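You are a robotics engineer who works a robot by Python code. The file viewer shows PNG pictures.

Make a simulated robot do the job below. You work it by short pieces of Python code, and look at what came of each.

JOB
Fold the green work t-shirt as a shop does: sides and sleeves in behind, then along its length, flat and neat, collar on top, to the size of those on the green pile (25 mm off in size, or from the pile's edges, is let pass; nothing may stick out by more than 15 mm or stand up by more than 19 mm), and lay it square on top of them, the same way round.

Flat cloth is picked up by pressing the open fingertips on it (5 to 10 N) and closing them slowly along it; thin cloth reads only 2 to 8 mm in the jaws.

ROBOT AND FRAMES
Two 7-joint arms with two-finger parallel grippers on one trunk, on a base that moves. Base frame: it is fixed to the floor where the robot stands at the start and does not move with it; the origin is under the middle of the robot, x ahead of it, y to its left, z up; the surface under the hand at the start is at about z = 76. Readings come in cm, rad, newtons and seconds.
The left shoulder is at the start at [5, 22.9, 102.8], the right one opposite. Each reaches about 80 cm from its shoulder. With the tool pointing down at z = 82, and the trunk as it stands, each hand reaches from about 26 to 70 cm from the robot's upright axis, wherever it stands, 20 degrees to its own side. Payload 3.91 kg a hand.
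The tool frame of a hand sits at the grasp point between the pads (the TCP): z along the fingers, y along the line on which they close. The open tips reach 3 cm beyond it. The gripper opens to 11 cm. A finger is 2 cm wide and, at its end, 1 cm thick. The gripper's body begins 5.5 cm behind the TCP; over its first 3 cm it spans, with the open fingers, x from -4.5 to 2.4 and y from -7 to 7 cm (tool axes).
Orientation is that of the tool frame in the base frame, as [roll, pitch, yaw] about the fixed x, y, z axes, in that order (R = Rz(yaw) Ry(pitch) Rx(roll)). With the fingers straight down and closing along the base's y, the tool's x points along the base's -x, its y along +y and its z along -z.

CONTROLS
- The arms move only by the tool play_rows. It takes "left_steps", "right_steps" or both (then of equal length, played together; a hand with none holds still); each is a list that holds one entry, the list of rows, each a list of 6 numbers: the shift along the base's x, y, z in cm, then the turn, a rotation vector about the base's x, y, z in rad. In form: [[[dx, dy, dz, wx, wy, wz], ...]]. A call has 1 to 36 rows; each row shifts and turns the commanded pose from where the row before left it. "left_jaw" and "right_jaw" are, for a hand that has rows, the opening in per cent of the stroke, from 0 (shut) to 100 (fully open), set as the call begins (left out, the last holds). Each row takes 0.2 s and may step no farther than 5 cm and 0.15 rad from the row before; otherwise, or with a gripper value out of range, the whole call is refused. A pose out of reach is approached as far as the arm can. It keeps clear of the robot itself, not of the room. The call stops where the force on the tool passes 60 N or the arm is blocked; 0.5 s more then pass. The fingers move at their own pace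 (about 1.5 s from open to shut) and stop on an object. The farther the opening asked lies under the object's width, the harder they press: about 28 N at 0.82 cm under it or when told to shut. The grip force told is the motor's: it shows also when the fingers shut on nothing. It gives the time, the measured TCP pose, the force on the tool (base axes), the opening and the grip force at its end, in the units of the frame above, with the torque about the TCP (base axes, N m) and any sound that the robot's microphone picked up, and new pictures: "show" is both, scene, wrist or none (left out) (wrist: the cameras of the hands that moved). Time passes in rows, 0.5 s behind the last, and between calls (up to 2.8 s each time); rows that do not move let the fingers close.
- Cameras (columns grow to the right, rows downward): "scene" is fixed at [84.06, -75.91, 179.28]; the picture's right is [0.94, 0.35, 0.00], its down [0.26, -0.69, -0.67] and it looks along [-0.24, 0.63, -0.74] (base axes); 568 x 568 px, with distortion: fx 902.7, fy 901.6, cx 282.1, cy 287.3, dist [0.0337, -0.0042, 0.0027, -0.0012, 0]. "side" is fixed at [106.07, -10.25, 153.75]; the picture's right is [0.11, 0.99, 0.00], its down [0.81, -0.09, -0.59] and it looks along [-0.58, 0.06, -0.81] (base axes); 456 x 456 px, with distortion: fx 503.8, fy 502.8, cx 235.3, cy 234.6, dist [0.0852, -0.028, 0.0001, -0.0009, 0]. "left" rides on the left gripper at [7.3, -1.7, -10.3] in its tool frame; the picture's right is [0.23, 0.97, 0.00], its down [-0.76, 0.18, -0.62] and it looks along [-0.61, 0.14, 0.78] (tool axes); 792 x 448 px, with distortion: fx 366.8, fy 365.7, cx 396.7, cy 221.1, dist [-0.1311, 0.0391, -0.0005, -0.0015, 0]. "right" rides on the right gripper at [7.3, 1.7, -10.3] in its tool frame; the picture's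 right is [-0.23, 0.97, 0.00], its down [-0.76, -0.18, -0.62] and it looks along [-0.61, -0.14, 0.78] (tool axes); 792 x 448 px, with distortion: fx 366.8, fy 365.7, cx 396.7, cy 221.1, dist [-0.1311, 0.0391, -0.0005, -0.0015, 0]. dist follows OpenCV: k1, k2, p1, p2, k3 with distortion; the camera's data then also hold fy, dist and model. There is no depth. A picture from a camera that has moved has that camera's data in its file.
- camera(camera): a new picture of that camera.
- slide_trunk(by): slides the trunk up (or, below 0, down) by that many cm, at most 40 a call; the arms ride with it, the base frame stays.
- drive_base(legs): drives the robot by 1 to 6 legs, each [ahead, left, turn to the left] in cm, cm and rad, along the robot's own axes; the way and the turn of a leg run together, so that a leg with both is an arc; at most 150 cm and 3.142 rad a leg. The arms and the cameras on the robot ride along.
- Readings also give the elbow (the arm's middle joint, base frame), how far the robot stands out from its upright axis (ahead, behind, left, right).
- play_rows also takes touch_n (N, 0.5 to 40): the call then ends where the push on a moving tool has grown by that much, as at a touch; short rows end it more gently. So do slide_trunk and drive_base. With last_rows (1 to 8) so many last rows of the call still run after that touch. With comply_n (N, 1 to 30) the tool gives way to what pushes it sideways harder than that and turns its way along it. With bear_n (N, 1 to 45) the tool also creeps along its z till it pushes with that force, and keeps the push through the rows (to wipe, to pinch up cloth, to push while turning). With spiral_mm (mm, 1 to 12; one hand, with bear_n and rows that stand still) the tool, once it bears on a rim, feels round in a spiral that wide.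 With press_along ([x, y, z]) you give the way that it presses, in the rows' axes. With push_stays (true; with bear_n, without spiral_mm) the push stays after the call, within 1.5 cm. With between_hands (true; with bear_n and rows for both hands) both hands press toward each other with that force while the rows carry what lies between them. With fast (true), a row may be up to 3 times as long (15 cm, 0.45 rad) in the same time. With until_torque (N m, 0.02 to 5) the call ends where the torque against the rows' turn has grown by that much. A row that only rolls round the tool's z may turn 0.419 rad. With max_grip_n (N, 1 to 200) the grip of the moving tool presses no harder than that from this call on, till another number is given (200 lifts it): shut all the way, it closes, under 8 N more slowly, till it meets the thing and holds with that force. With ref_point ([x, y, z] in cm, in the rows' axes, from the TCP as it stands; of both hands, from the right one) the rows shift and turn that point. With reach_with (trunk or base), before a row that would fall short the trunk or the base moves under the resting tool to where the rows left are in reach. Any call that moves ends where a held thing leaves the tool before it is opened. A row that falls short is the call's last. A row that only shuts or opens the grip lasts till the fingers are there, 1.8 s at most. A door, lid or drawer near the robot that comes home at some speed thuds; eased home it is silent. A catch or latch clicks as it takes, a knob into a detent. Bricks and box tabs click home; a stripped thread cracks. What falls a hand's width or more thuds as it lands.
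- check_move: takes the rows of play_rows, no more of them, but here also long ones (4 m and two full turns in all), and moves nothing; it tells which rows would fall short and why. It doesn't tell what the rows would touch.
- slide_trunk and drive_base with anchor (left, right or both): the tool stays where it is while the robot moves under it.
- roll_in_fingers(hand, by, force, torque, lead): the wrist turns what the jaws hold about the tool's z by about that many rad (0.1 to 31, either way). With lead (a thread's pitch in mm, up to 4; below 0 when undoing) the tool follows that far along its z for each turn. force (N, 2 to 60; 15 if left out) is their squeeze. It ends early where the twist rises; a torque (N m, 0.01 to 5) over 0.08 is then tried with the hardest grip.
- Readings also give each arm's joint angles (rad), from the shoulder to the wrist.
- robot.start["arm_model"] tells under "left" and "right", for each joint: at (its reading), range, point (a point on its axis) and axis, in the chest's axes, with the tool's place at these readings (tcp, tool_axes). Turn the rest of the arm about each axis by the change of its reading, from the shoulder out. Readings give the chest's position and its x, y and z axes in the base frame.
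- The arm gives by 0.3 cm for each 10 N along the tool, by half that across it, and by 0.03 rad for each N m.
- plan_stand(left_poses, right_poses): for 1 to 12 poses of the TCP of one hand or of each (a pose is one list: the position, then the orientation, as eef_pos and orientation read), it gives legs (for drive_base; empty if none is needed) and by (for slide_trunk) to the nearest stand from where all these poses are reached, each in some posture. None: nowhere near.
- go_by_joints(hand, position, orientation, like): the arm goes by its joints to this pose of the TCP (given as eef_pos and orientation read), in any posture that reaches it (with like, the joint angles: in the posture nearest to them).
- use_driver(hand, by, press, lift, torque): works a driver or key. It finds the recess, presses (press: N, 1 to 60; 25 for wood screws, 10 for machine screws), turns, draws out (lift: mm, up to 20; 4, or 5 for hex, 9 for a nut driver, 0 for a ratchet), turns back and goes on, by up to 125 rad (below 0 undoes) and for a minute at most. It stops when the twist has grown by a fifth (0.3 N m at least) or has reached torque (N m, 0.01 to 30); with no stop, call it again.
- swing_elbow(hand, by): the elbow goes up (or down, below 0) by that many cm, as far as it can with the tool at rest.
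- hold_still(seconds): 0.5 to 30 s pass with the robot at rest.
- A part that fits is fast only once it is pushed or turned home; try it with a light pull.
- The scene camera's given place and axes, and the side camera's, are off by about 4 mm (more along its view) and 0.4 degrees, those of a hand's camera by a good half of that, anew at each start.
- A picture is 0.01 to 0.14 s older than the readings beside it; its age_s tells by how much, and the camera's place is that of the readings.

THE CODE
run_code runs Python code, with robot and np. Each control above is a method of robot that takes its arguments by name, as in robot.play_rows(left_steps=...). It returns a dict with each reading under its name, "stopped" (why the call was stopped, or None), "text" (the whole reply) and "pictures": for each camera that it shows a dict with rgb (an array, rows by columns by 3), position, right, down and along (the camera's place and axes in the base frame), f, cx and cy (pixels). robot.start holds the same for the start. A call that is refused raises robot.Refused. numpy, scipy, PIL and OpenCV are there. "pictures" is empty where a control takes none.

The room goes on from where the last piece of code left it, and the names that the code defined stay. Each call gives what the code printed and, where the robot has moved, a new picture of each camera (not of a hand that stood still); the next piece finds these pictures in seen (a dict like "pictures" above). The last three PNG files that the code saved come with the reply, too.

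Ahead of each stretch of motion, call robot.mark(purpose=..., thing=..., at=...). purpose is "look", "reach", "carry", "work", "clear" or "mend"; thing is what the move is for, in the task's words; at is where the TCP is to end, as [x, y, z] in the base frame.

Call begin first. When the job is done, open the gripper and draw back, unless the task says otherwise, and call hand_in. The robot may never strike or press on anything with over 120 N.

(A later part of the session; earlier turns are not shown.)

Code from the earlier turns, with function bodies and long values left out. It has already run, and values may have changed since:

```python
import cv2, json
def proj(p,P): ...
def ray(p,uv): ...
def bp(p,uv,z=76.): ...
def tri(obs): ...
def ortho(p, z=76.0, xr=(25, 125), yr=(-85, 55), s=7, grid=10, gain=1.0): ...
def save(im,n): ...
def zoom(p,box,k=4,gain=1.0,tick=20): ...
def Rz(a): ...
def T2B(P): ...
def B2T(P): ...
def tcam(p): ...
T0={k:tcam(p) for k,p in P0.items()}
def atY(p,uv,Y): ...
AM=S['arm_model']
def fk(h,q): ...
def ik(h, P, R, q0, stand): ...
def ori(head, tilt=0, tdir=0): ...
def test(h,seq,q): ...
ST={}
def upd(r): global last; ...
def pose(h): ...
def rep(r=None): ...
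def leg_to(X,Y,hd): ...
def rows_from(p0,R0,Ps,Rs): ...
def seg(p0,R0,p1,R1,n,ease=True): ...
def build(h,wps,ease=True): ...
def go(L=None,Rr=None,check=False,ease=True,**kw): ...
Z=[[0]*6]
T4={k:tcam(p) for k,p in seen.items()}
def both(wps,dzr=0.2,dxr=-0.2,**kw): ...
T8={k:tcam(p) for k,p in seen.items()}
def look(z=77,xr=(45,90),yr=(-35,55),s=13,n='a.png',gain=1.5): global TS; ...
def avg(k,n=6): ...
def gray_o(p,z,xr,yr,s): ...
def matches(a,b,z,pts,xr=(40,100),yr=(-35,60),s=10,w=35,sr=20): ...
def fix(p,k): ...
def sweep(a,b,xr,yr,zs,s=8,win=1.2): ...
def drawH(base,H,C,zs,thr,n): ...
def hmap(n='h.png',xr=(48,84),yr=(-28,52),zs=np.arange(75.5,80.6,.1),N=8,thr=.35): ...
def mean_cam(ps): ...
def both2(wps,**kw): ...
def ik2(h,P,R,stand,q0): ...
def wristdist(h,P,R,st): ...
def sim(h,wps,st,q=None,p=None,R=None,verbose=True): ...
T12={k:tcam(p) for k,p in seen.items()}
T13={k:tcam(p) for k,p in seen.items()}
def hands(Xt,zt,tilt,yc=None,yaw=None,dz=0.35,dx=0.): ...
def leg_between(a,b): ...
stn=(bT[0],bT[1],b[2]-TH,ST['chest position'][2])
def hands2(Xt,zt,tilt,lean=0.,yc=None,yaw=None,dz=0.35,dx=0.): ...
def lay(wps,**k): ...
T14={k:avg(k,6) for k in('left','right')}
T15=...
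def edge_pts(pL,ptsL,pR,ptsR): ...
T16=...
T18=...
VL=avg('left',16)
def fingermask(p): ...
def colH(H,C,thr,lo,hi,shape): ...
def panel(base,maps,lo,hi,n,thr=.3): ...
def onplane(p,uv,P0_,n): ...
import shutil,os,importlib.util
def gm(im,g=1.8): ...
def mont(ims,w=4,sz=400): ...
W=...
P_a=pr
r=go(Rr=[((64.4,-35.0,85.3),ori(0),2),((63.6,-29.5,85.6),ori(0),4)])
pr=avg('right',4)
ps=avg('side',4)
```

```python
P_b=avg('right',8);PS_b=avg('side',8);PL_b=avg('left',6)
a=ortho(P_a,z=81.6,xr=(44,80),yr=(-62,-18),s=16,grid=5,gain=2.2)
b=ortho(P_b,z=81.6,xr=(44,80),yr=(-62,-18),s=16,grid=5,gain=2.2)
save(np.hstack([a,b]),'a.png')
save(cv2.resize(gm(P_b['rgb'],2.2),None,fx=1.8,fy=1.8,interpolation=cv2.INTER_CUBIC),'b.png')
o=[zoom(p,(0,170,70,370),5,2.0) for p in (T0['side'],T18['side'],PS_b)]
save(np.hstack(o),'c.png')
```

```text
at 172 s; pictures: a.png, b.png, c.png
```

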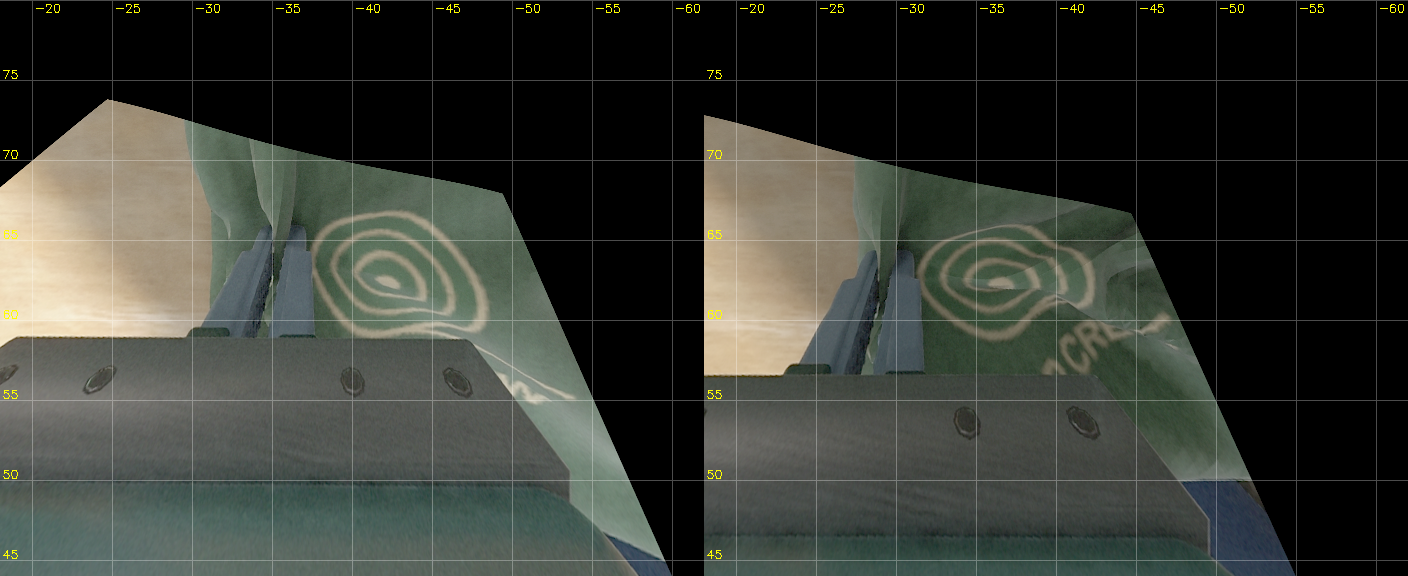

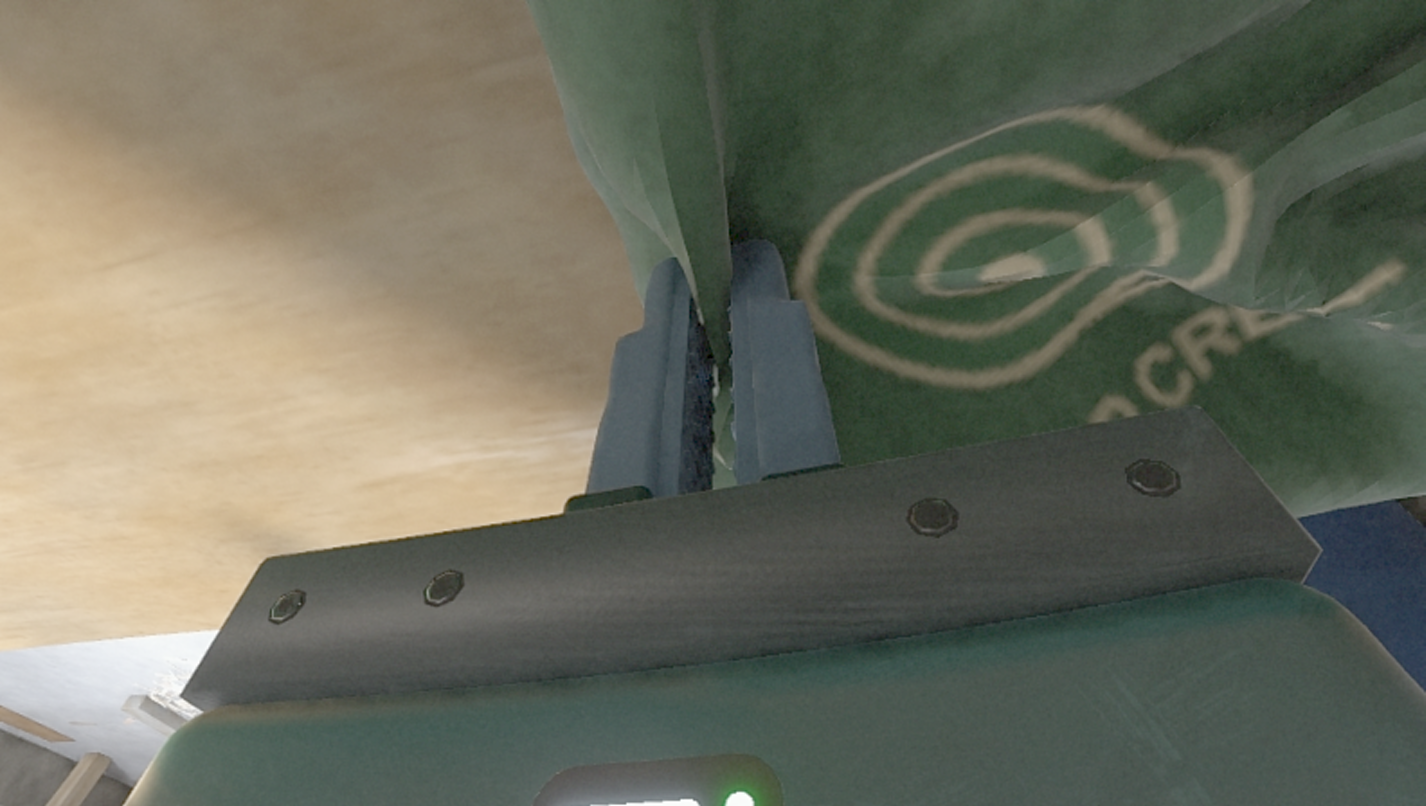

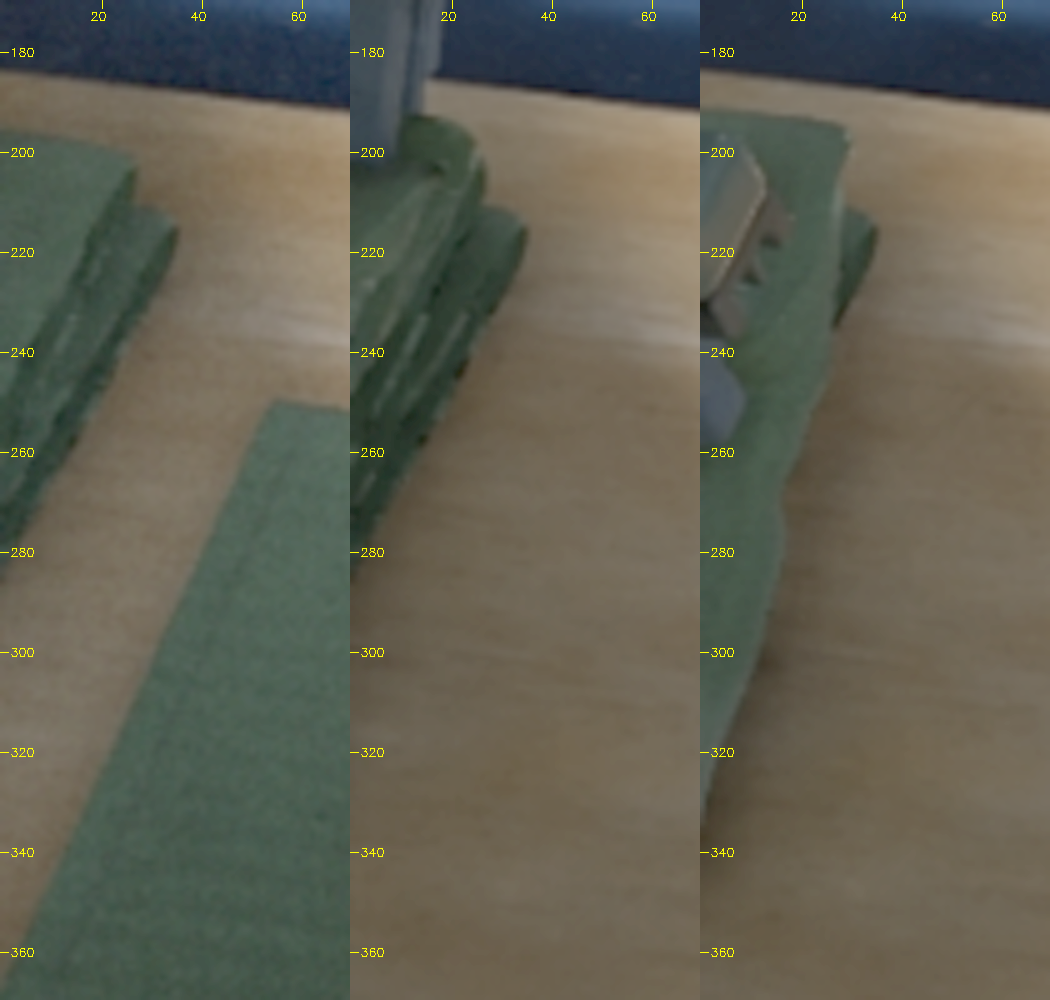

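```python
ims=[]
for nm_,p in (('T4',T4['right']),('T8',T8['right']),('T13',T13['right']),('T16',T16['right']),('now',P_b),('T13L',T13['left'])):
    im=zoom(p,(320,90,480,290),3,2.2).copy();cv2.putText(im,nm_,(30,60),0,1,(0,255,255),2);ims.append(im)
save(np.vstack([np.hstack(ims[:3]),np.hstack(ims[3:])]),'a.png')
save(gm(VL['rgb']),'b.png');print(VL['position'],VL['along'],VL['right'])
print(os.listdir('.'))
```

```text
[ 44.4  -21.84 123.28] [ 0.63 -0.02 -0.78] [ 0.03  1.   -0.  ]
['now.json', '.link', 'r.png', '.new', 'a.png', '.mark', 'c.png', 's.png', 'h.png', '.shown', 'o1.png', 'l.png', 'printed.txt', 'o2.png', 'pics', 'b.png']
at 172 s; pictures: a.png, b.png
```

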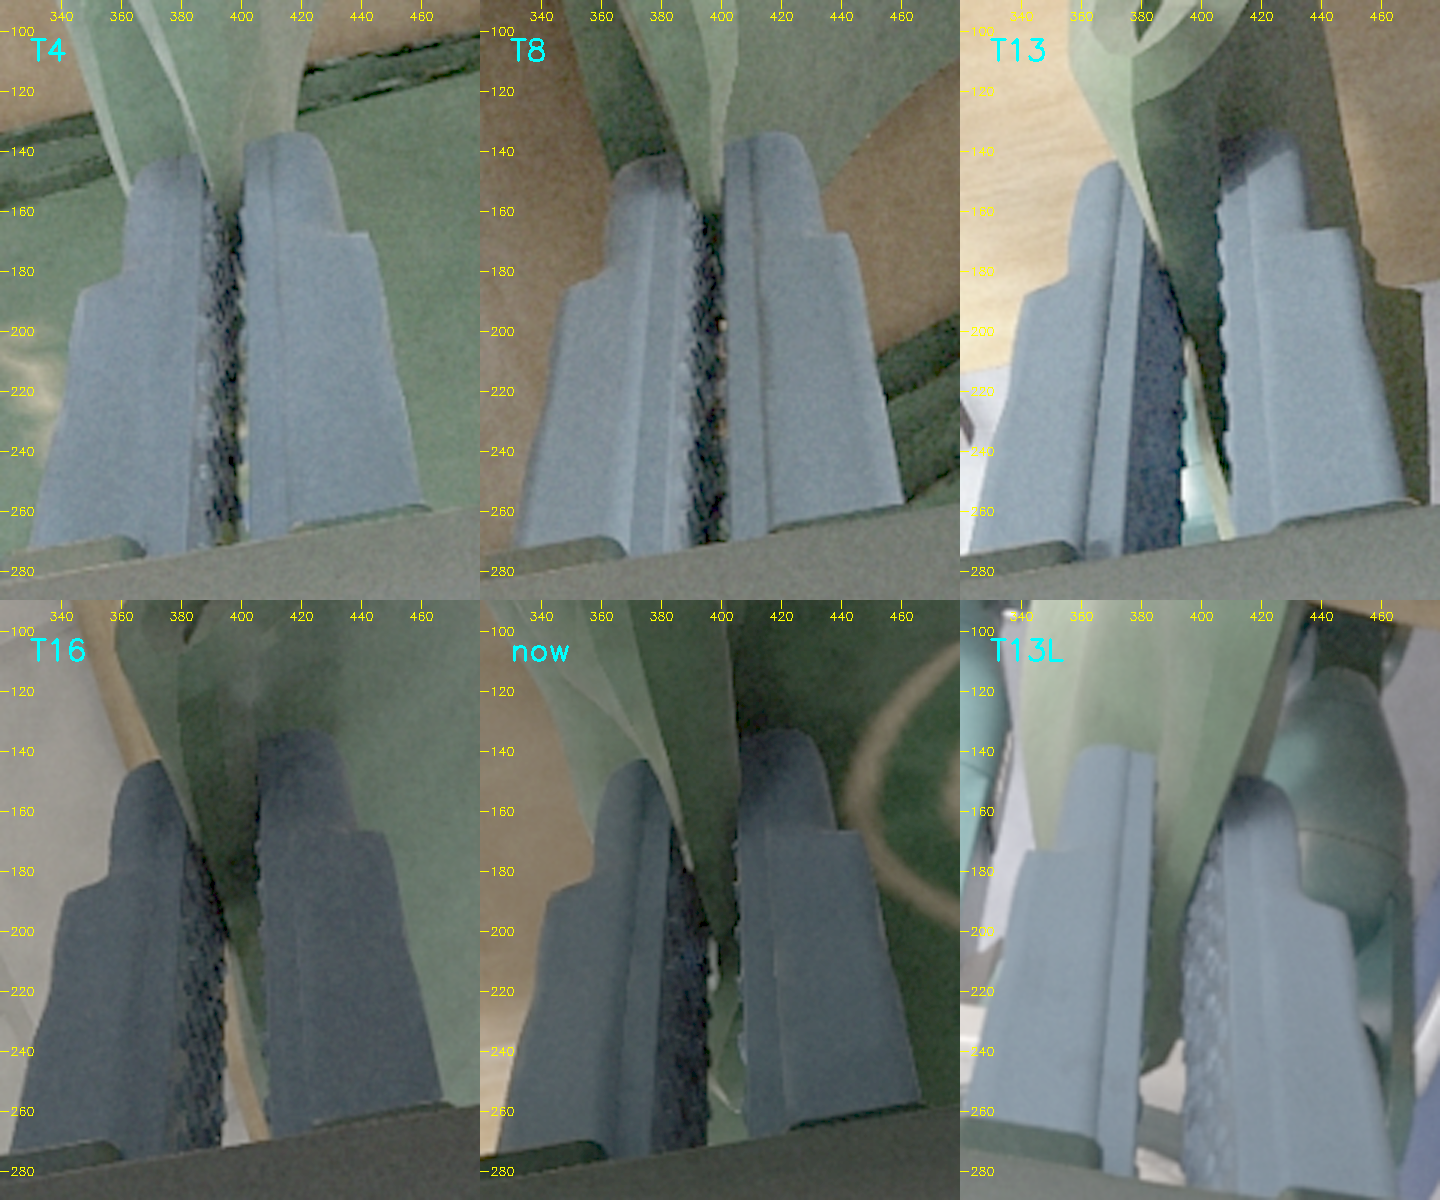

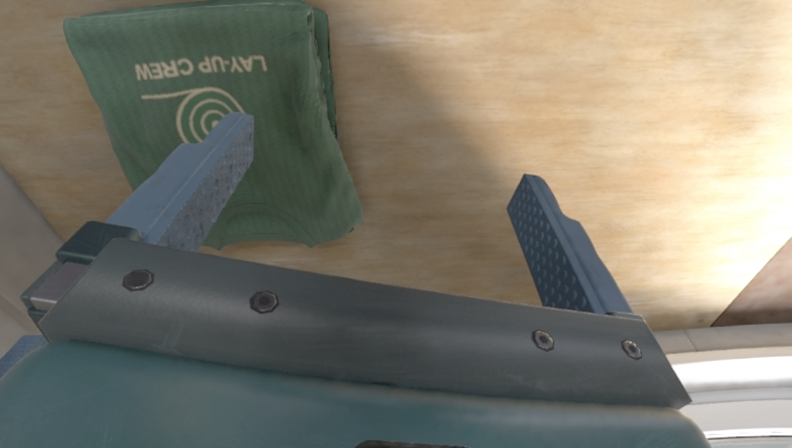

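```python
a=zoom(T13['scene'],(200,150,480,450),3,2.4);b=zoom(T13['side'],(150,130,290,370),4,2.2)
save(a,'a.png');save(b,'b.png')
ims=[gm(T[k]['rgb'],2.0) for T in (T14,T15,T16) for k in ('left','right')]
save(np.vstack([np.hstack(ims[i:i+2]) for i in (0,2,4)]),'c.png')
for T in (T13,T14,T15,T16):
    for k in ('left','right'): print(k,T[k]['position'],T[k]['along'])
print(T13['side']['position'],T13['scene']['position'])
```

```text
left [ 59.75  11.32 128.74] [-0.61 -0.13 -0.78]
right [ 81.37   7.58 128.94] [-0.61  0.15 -0.78]
left [ 78.37 -28.16 126.7 ] [ 0.42  0.67 -0.61]
right [ 79.25 -49.52 124.56] [ 0.6  0.7 -0.4]
left [ 74.92 -40.66 122.4 ] [ 0.61  0.6  -0.52]
right [ 72.96 -62.01 119.79] [ 0.75  0.6  -0.27]
left [ 60.82 -40.38 110.04] [ 0.52  0.6  -0.61]
right [ 58.49 -61.78 107.72] [ 0.7   0.6  -0.39]
[105.23  16.82 153.75] [100.48 -52.27 179.28]
at 172 s; pictures: a.png, b.png, c.png
```

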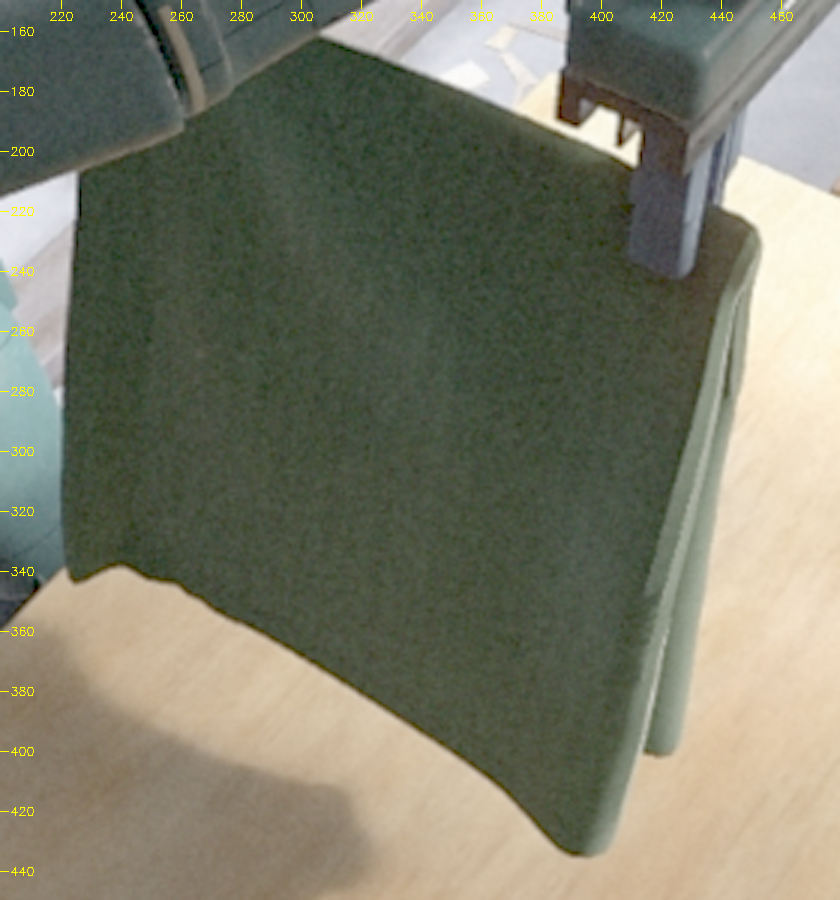

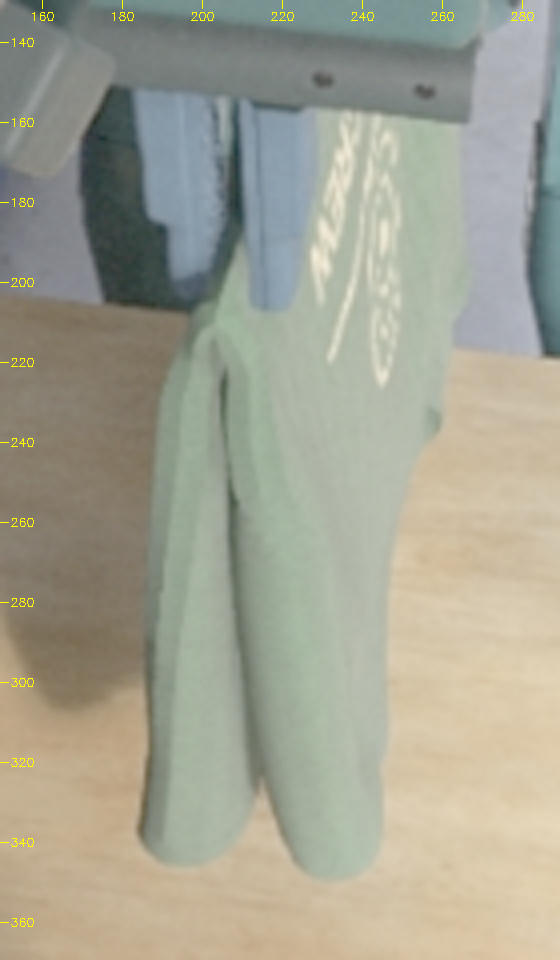

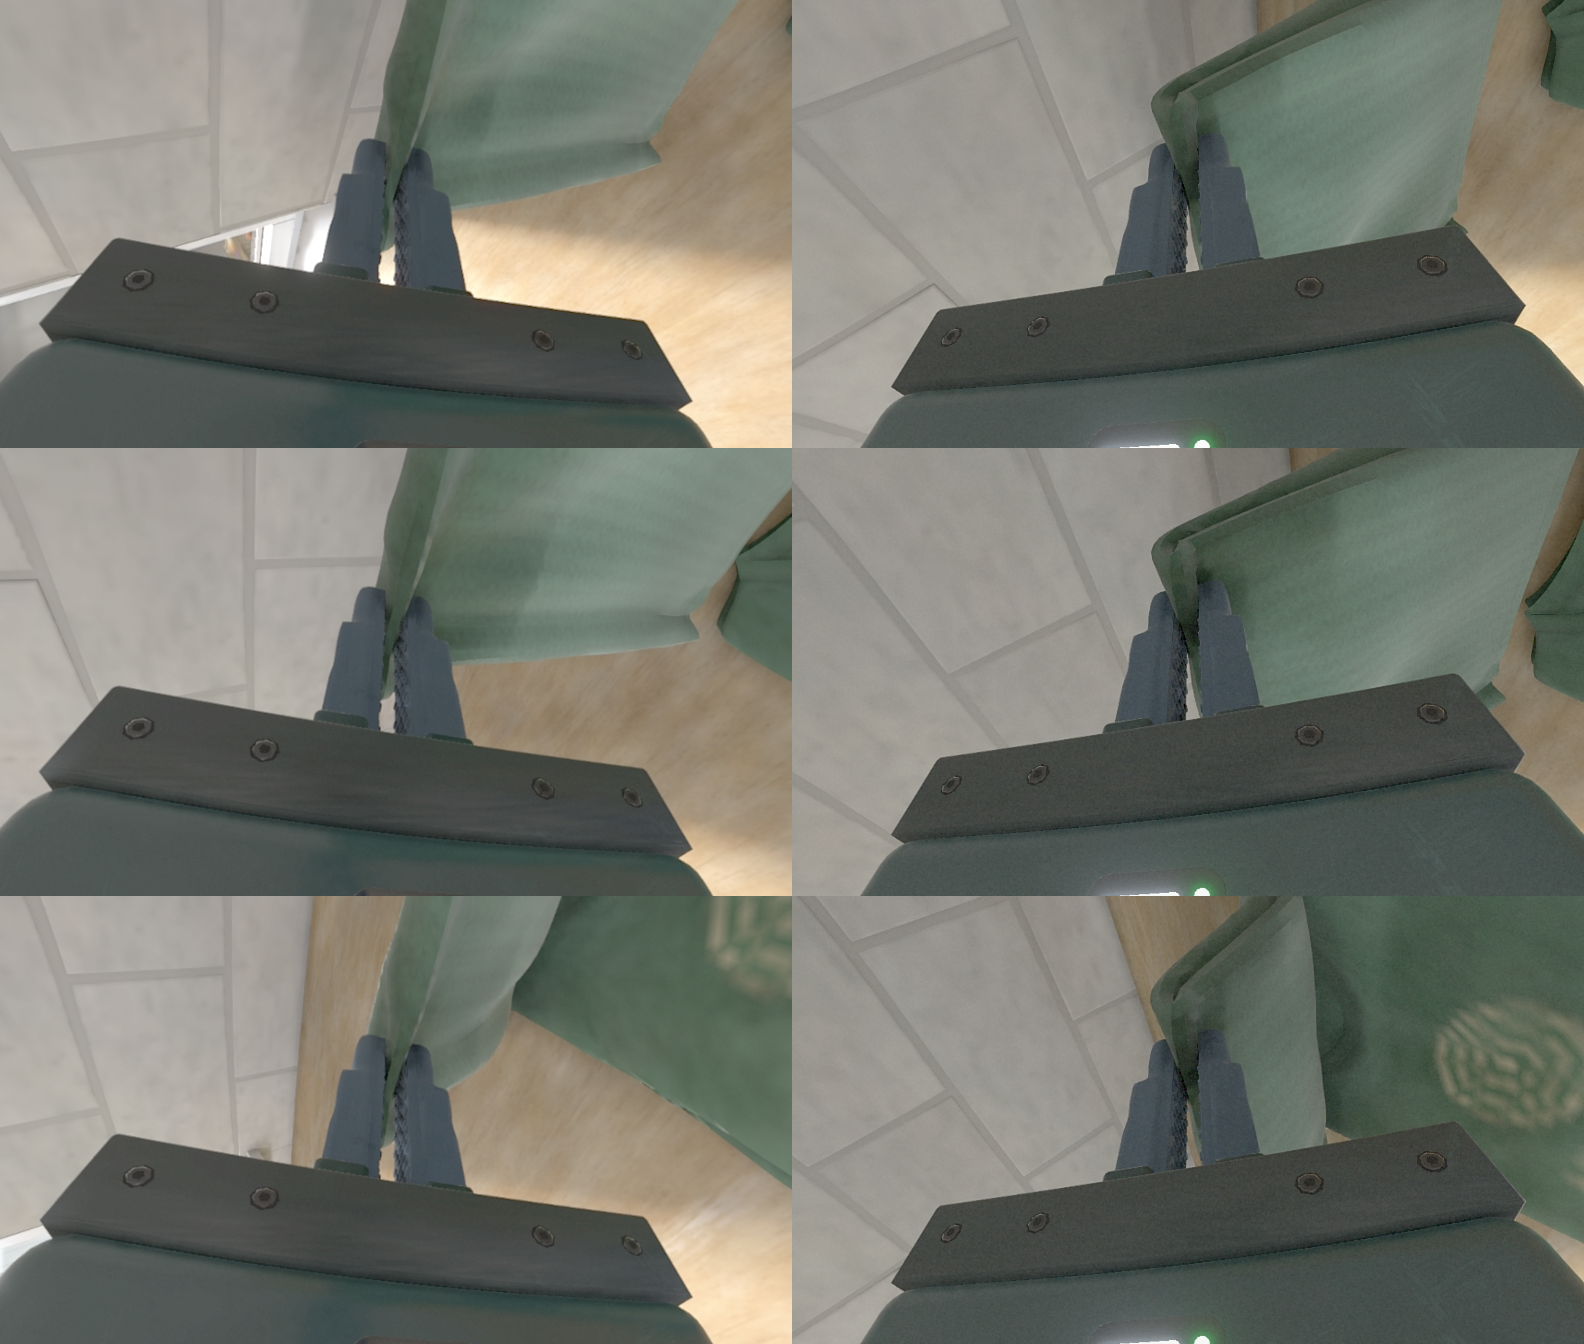

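```python
sc_=fix(T13['scene'],'scene');sd_=T13['side']
for n_,u,v in (('hem far',(396,435),(195,345)),('collar far',(421,401),(233,349)),('top far',(451,228),(203,211))):
    print(n_,tri([(sc_,u),(sd_,v)]))
for Y_ in (6,7,8,9): print(Y_,atY(sc_,(224,343),Y_), atY(sc_,(227,210),Y_+2))
save(ortho(T12['side'],z=77.2,xr=(42,82),yr=(-30,52),s=16,grid=5,gain=1.4),'a.png')
```

```text
hem far (array([75.77,  6.47, 83.31]), [array([-0.2, -0.3]), array([-0.1,  0.3])])
collar far (array([75.99, 12.2 , 84.22]), [array([-0.3, -0.4]), array([-0.1,  0.4])])
top far (array([ 76.67,   9.64, 117.08]), [array([0.3, 0.5]), array([ 0.2, -0.6])])
6 [[48.9   6.   82.75]] [[ 49.2    8.   106.15]]
7 [[48.02  7.   81.11]] [[ 48.35   9.   104.95]]
8 [[47.15  8.   79.48]] [[ 47.51  10.   103.75]]
9 [[46.27  9.   77.84]] [[ 46.67  11.   102.54]]
at 172 s; pictures: a.png
```

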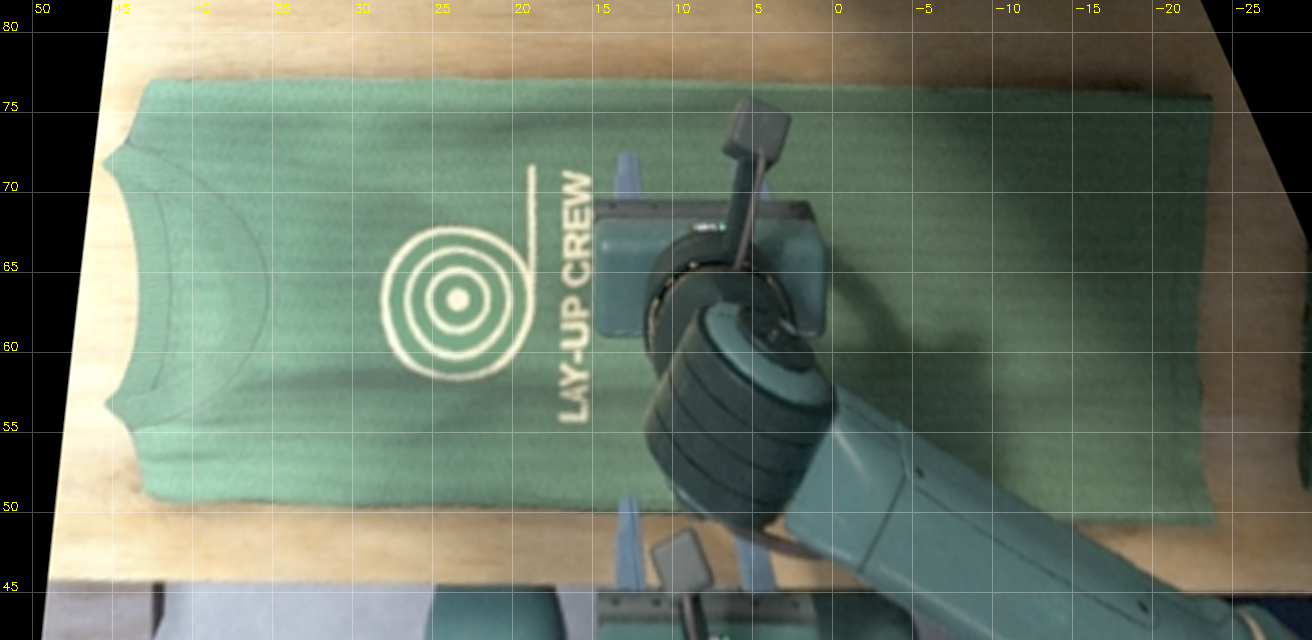

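```python
o=[zoom(T14['left'],(590,90,730,230),5,2.2),zoom(T14['right'],(610,150,750,290),5,2.2)]
o2=[zoom(T15['left'],(620,110,760,250),5,2.2),zoom(T15['right'],(640,170,780,310),5,2.2)]
save(np.vstack([np.hstack(o),np.hstack(o2)]),'a.png')
for T,a_,b_ in ((T14,(650,141),(661,222)),(T14,(661,160),(675,228)),(T15,(691,164),(705,217)),(T15,(698,192),(711,249))):
    print(tri([(T['left'],a_),(T['right'],b_)]))
for T in (T14,T15):
  for k,o_ in (('left',-1.7),('right',1.7)):
    p=T[k];Rc=np.c_[p['right'],p['down'],p['along']]
    sg=1 if k=='left' else -1
    Rt=np.c_[[.23*sg,.97,0],[-.76,.18*sg,-.62],[-.61,.14*sg,.78]]
    R=Rc@np.linalg.inv(Rt);print(k,'tip',p['position']-R@np.array([7.3,o_,-13.3]))
```

```text
(array([ 82.89, -18.96,  87.12]), [array([1. , 0.7]), array([-1. , -0.3])])
(array([ 81.27, -17.8 ,  85.58]), [array([-0.6, -0.4]), array([0.6, 0.3])])
(array([ 84.52, -31.48,  79.64]), [array([-1.5, -1.1]), array([1.6, 0.7])])
(array([ 81.89, -30.42,  82.92]), [array([-2.1, -1.6]), array([2.3, 1.1])])
left tip [ 86.34 -19.68 116.81]
right tip [ 89.44 -40.8  117.24]
left tip [ 85.61 -33.49 114.17]
right tip [ 85.41 -54.87 114.56]
at 172 s; pictures: a.png
```

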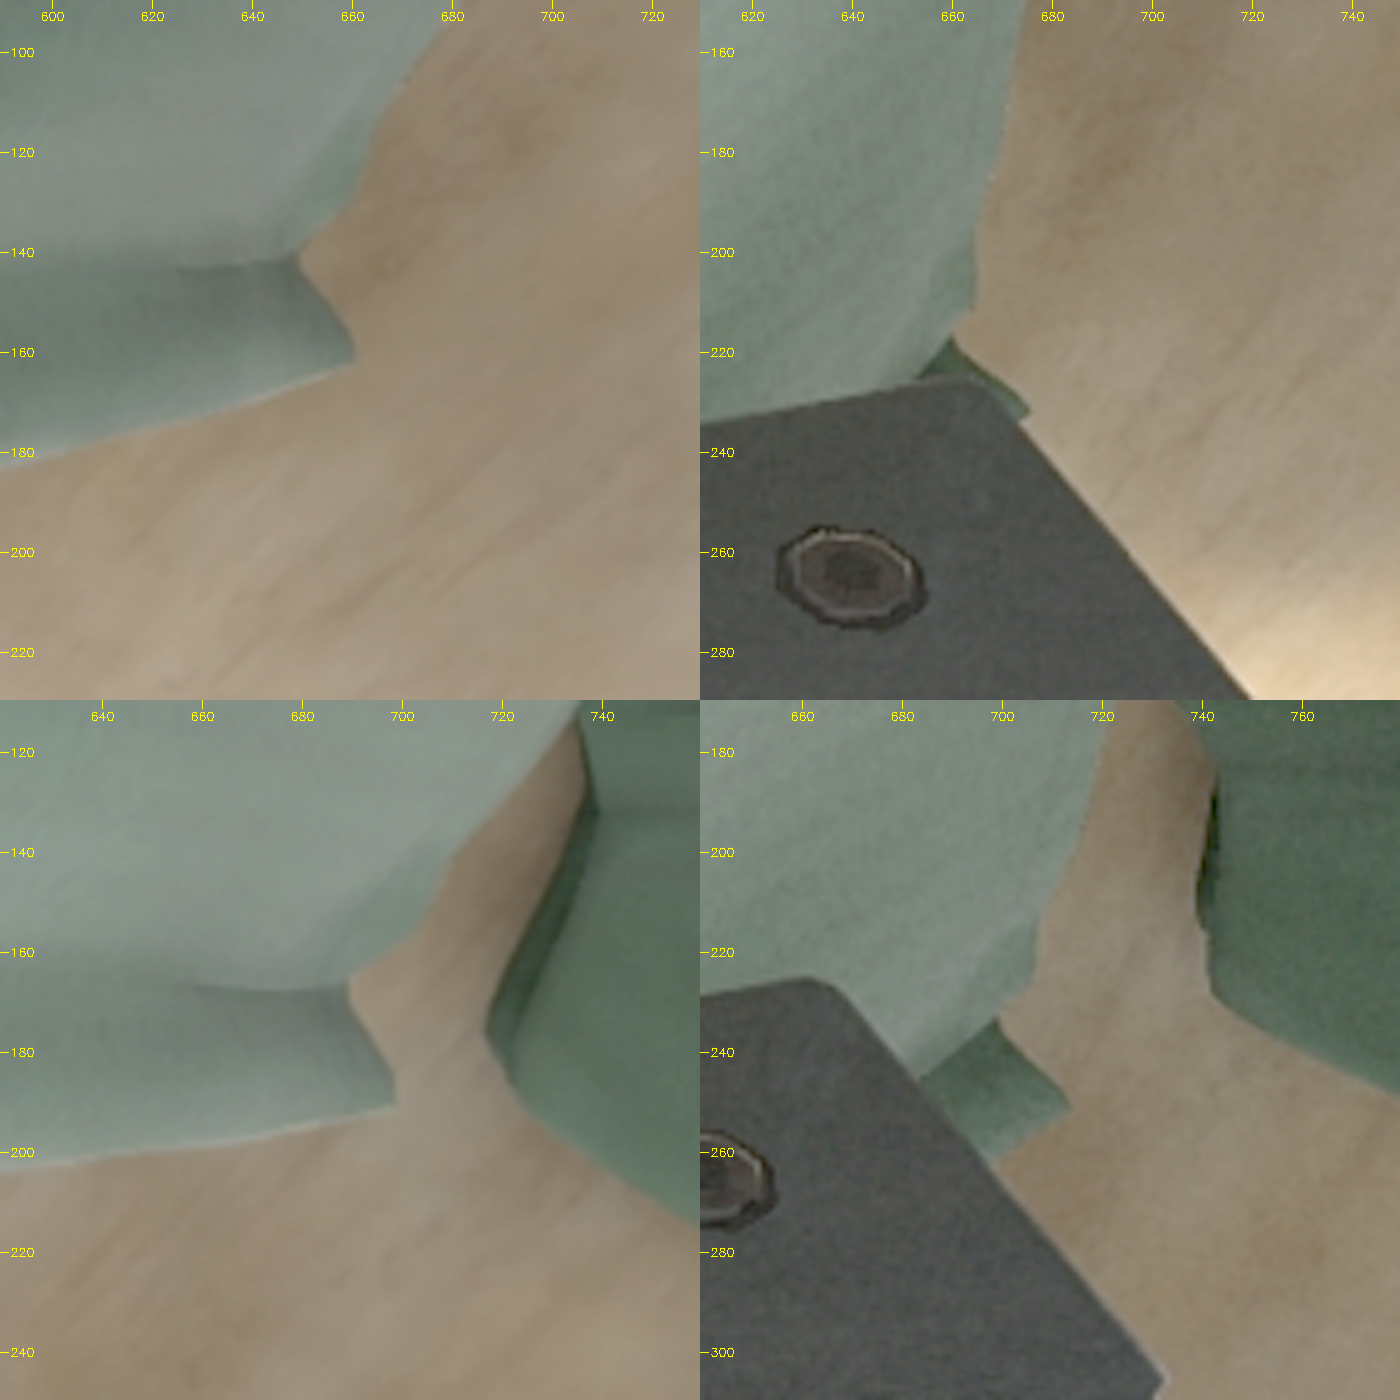

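```python
print(np.array(AM['left']['range']).T);print(np.array(AM['right']['range']).T)
def tipof(p,k):
    sg=1 if k=='left' else -1
    Rc=np.c_[p['right'],p['down'],p['along']];Rt=np.c_[[.23*sg,.97,0],[-.76,.18*sg,-.62],[-.61,.14*sg,.78]]
    R=Rc@np.linalg.inv(Rt);return p['position']-R@np.array([7.3,-1.7*sg,-13.3]),R
for i in range(1,14):
    T=globals()['T%d'%i];a,Ra=tipof(T['left'],'left');b,Rb_=tipof(T['right'],'right')
    print(i,'L',a.round(1),Ra[:,2].round(2),Ra[:,0].round(2),'R',b.round(1),Rb_[:,2].round(2),Rb_[:,0].round(2))
W=[((62.2,-22,85.3),ori(20),4),((58.5,-13,83),ori(42),6)]
go(Rr=W,check=True);sim('right',W,stn)
```

```text
[[-1.15 -0.4  -2.57  0.03 -2.86 -2.01 -3.  ]
 [ 2.97  2.57  2.57  2.51  2.86  2.01  3.  ]]
[[-1.15 -0.4  -2.57  0.03 -2.86 -2.01 -3.  ]
 [ 2.97  2.57  2.57  2.51  2.86  2.01  3.  ]]
1 L [ 58.1  22.  116.1] [-0.   -0.01 -1.  ] [-1.  0. -0.] R [ 54.6 -11.2 115.7] [ 0. -0. -1.] [-1.    0.01 -0.01]
2 L [ 68.   38.9 113.9] [-0. -0. -1.] [-0. -1. -0.] R [ 66.  -19.9 113.9] [-0.  0. -1.] [-0.  1. -0.]
3 L [69.5 40.9 80.5] [-0. -0. -1.] [-0.01 -1.   -0.  ] R [ 69.2 -21.1  80.3] [-0. -0. -1.] [ 0.    1.   -0.01]
4 L [ 64.4  41.  100.9] [ 0.13  0.   -0.99] [-0.01 -1.   -0.01] R [ 64.2 -21.7 101.3] [ 0.14  0.01 -0.99] [-0.  1.  0.]
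5 L [ 53.8  41.3 127.7] [ 0.47 -0.01 -0.89] [-0. -1.  0.] R [ 53.6 -21.9 128.4] [ 0.47  0.   -0.89] [ 0.  1. -0.]
6 L [ 76.8  41.3 106.7] [ 0.42 -0.   -0.91] [-0. -1. -0.] R [ 76.6 -22.1 106.7] [ 0.42  0.   -0.91] [-0.  1. -0.]
7 L [67.3 41.3 86.9] [ 0.5  -0.01 -0.87] [-0. -1.  0.] R [ 66.6 -22.   87.1] [ 0.5   0.01 -0.87] [-0.  1. -0.]
8 L [58.4 41.3 80.6] [ 0.53 -0.   -0.85] [ 0. -1. -0.] R [ 57.8 -22.   81. ] [ 0.53  0.   -0.85] [ 0.  1. -0.]
9 L [ 77.   41.3 106.4] [ 0.42 -0.   -0.91] [ 0. -1. -0.] R [ 77.1 -22.  106.6] [ 0.42 -0.   -0.91] [-0.    1.   -0.01]
10 L [60.4 41.4 88.2] [ 0.39 -0.01 -0.92] [-0. -1.  0.] R [ 61.3 -22.   88.6] [ 0.39  0.   -0.92] [-0.    1.   -0.01]
11 L [52.  41.4 77. ] [ 0.35 -0.   -0.94] [-0. -1.  0.] R [ 51.5 -22.   77.6] [ 0.34  0.   -0.94] [ 0.  1. -0.]
12 L [53.   9.7 81.9] [ 0. -0. -1.] [ 1.   -0.02 -0.  ] R [73.9  9.7 82.5] [ 0.  0. -1.] [ 1.   -0.02 -0.  ]
13 L [ 52.5   9.7 115.4] [ 0. -0. -1.] [ 1.   -0.02 -0.  ] R [ 74.1   9.4 115.6] [-0.  0. -1.] [ 1.   -0.02 -0.01]
every row is in reach
right [ 62.2 -22.   85.3] err 0.0 [ 1.19  0.33 -1.63  1.52 -1.92  1.38  0.58] elb [ 43. -44. 111.]
right [ 58.5 -13.   83. ] err 0.0 [ 1.15  0.14 -1.72  1.53 -1.98  1.36  0.43] elb [ 45. -39. 109.]
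at 172 s; pictures: scene, side
```

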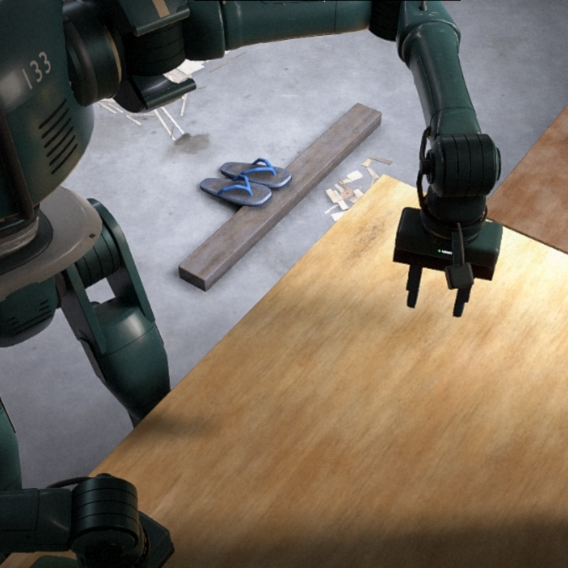

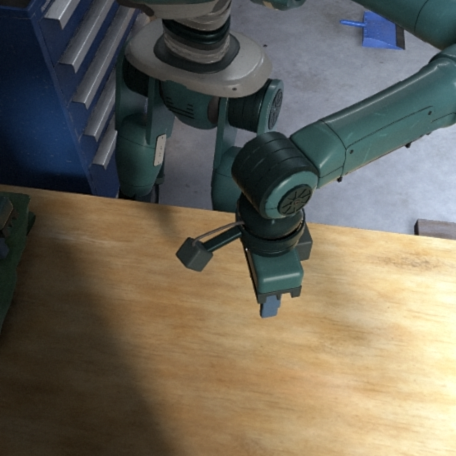

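```python
robot.mark(purpose="mend",thing="green t-shirt",at=T2B([58.5,-13,83]).tolist())
r=go(Rr=W)
U1={k:avg(k,4) for k in ('right','side','scene')}
save(gm(U1['right']['rgb'],2.0),'a.png')
save(ortho(U1['side'],z=77.5,xr=(42,92),yr=(-32,12),s=16,grid=5,gain=1.8),'b.png')
```

```text
stopped: None  t 174.3
left T [ 74.05  15.98 100.94] z [-0.01 -0.   -1.  ] x [ 0.34 -0.94 -0.  ] F [-0.08  0.29  0.3 ] w 4.36 gf 0.1 elb [ 54.  38. 122.] q [ 1.56  1.2  -1.62  1.79 -1.58  1.51 -0.33]
right T [ 58.41 -13.05  82.97] z [ 0.  0. -1.] x [0.74 0.67 0.  ] F [ 0.32 -0.43  0.4 ] w 0.64 gf 14.8 elb [ 45. -39. 109.] q [ 1.15  0.14 -1.72  1.54 -1.99  1.36  0.43]
base T [21.21 -4.8 ] head -17.7 chest [19.25, -10.26, 121.94] out [52.0, 30.0, 57.0, 31.0]
at 175 s; pictures: scene, right, side, a.png, b.png
```

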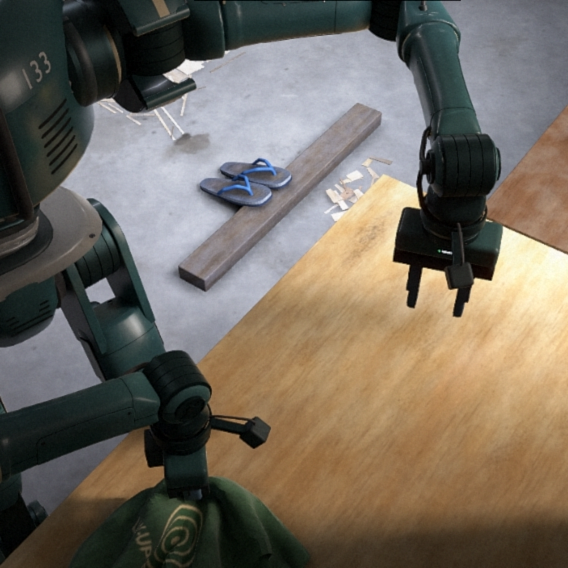

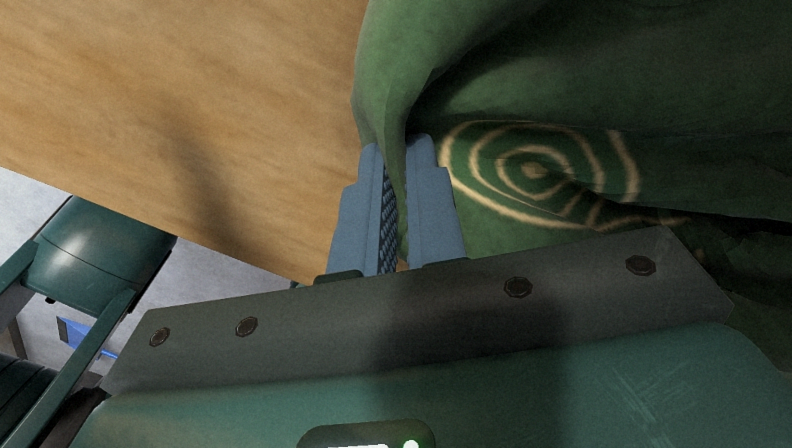

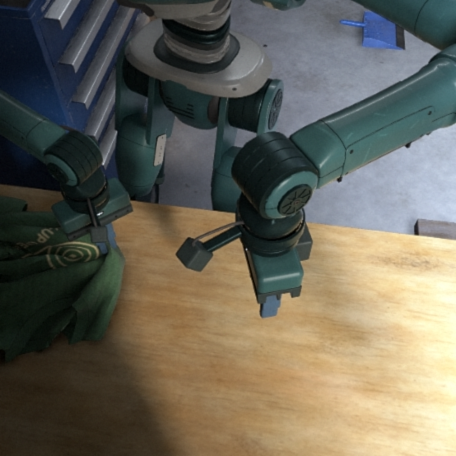

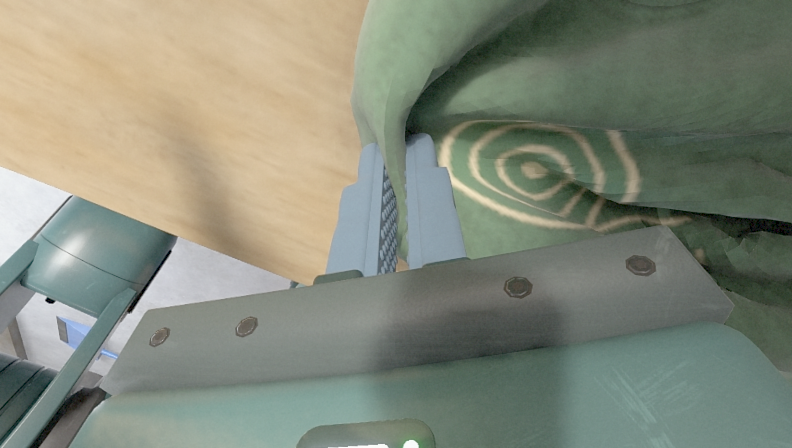

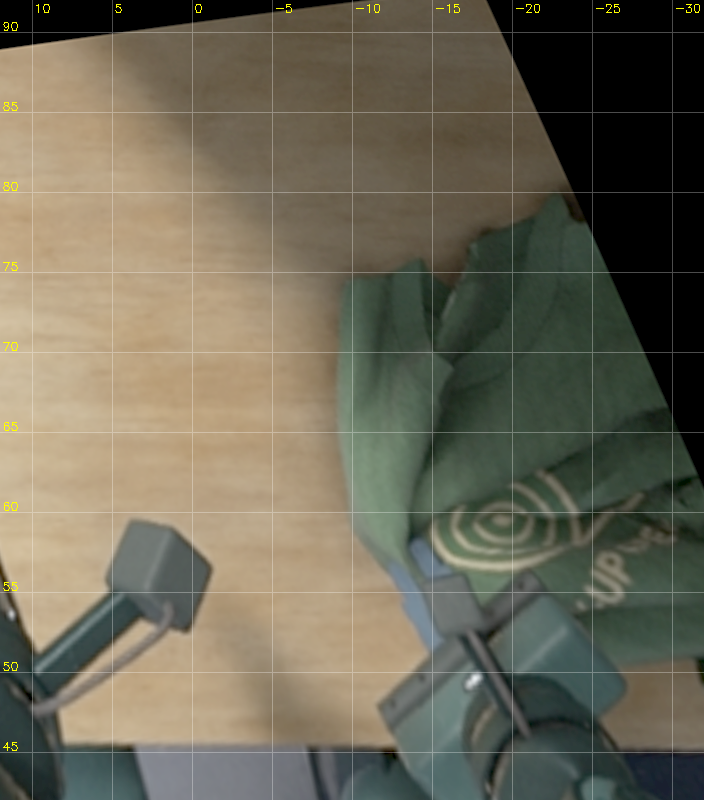

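```python
Rr=[((58.4,-13.05,83.0),ori(42),3),((57.6,-13.5,90),ori(44),3),((55,-22,101),ori(68),5),((55,-28,106),ori(90),5)]
L=[((74,14,101),ori(-82),3),((73.6,8,100),ori(-105),3),((73,-3,96),ori(-145),5),((72.6,-10.5,89),ori(-180),5)]
r=go(L,Rr,check=True)
sim('left',L,stn);sim('right',Rr,stn)
if 'every row is in reach' in r['text']:
    robot.mark(purpose="mend",thing="green t-shirt",at=T2B([72.6,-10.5,89]).tolist())
    r=go(L,Rr,right_jaw=45,left_jaw=48)
    U2={k:avg(k,4) for k in ('left','right','side','scene')}
    save(gm(U2['left']['rgb'],2.0),'a.png');save(gm(U2['right']['rgb'],2.0),'b.png')
    save(ortho(U2['left'],z=77.8,xr=(64,88),yr=(-28,2),s=28,grid=2,gain=2.0),'c.png')
```

```text
every row is in reach
left [ 74.  14. 101.] err 0.0 [ 1.56  1.15 -1.62  1.8  -1.59  1.52 -0.48] elb [ 55.  37. 122.]
left [ 73.6   8.  100. ] err 0.0 [ 1.55  1.   -1.63  1.78 -1.6   1.49 -0.74] elb [ 58.  34. 121.]
left [73. -3. 96.] err 0.0 [ 1.48  0.68 -1.67  1.63 -1.65  1.43 -1.25] elb [ 62.  25. 120.]
left [ 72.6 -10.5  89. ] err 0.0 [ 1.38  0.41 -1.73  1.39 -1.71  1.31 -1.83] elb [ 63.  17. 116.]
right [ 58.4  -13.05  83.  ] err 0.0 [ 1.15  0.15 -1.72  1.54 -1.99  1.36  0.43] elb [ 45. -39. 109.]
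right [ 57.6 -13.5  90. ] err 0.0 [ 1.26  0.2  -1.64  1.7  -1.89  1.48  0.46] elb [ 46. -41. 112.]
right [ 55. -22. 101.] err 0.0 [ 1.46  0.49 -1.51  1.99 -1.66  1.62 -0.  ] elb [ 42. -49. 119.]
right [ 55. -28. 106.] err 0.0 [ 1.54  0.66 -1.43  2.01 -1.54  1.69 -0.53] elb [ 38. -53. 121.]
stopped: None  t 178.4
left T [ 72.54 -10.49  88.98] z [-0.  0. -1.] x [-1. -0.  0.] F [-0.51 -0.03  0.1 ] w 5.28 gf 0.0 elb [ 63.  17. 116.] q [ 1.37  0.41 -1.72  1.39 -1.72  1.32 -1.83]
right T [ 55.04 -27.99 106.09] z [-0.  0. -1.] x [-0.  1.  0.] F [ 0.2  -0.36  0.2 ] w 4.96 gf 0.2 elb [ 38. -53. 121.] q [ 1.54  0.66 -1.43  2.01 -1.54  1.69 -0.53]
base T [21.22 -4.81] head -17.7 chest [19.25, -10.24, 121.95] out [56.0, 30.0, 40.0, 46.0]
at 178 s; pictures: scene, right, left, side, a.png, b.png, c.png
```

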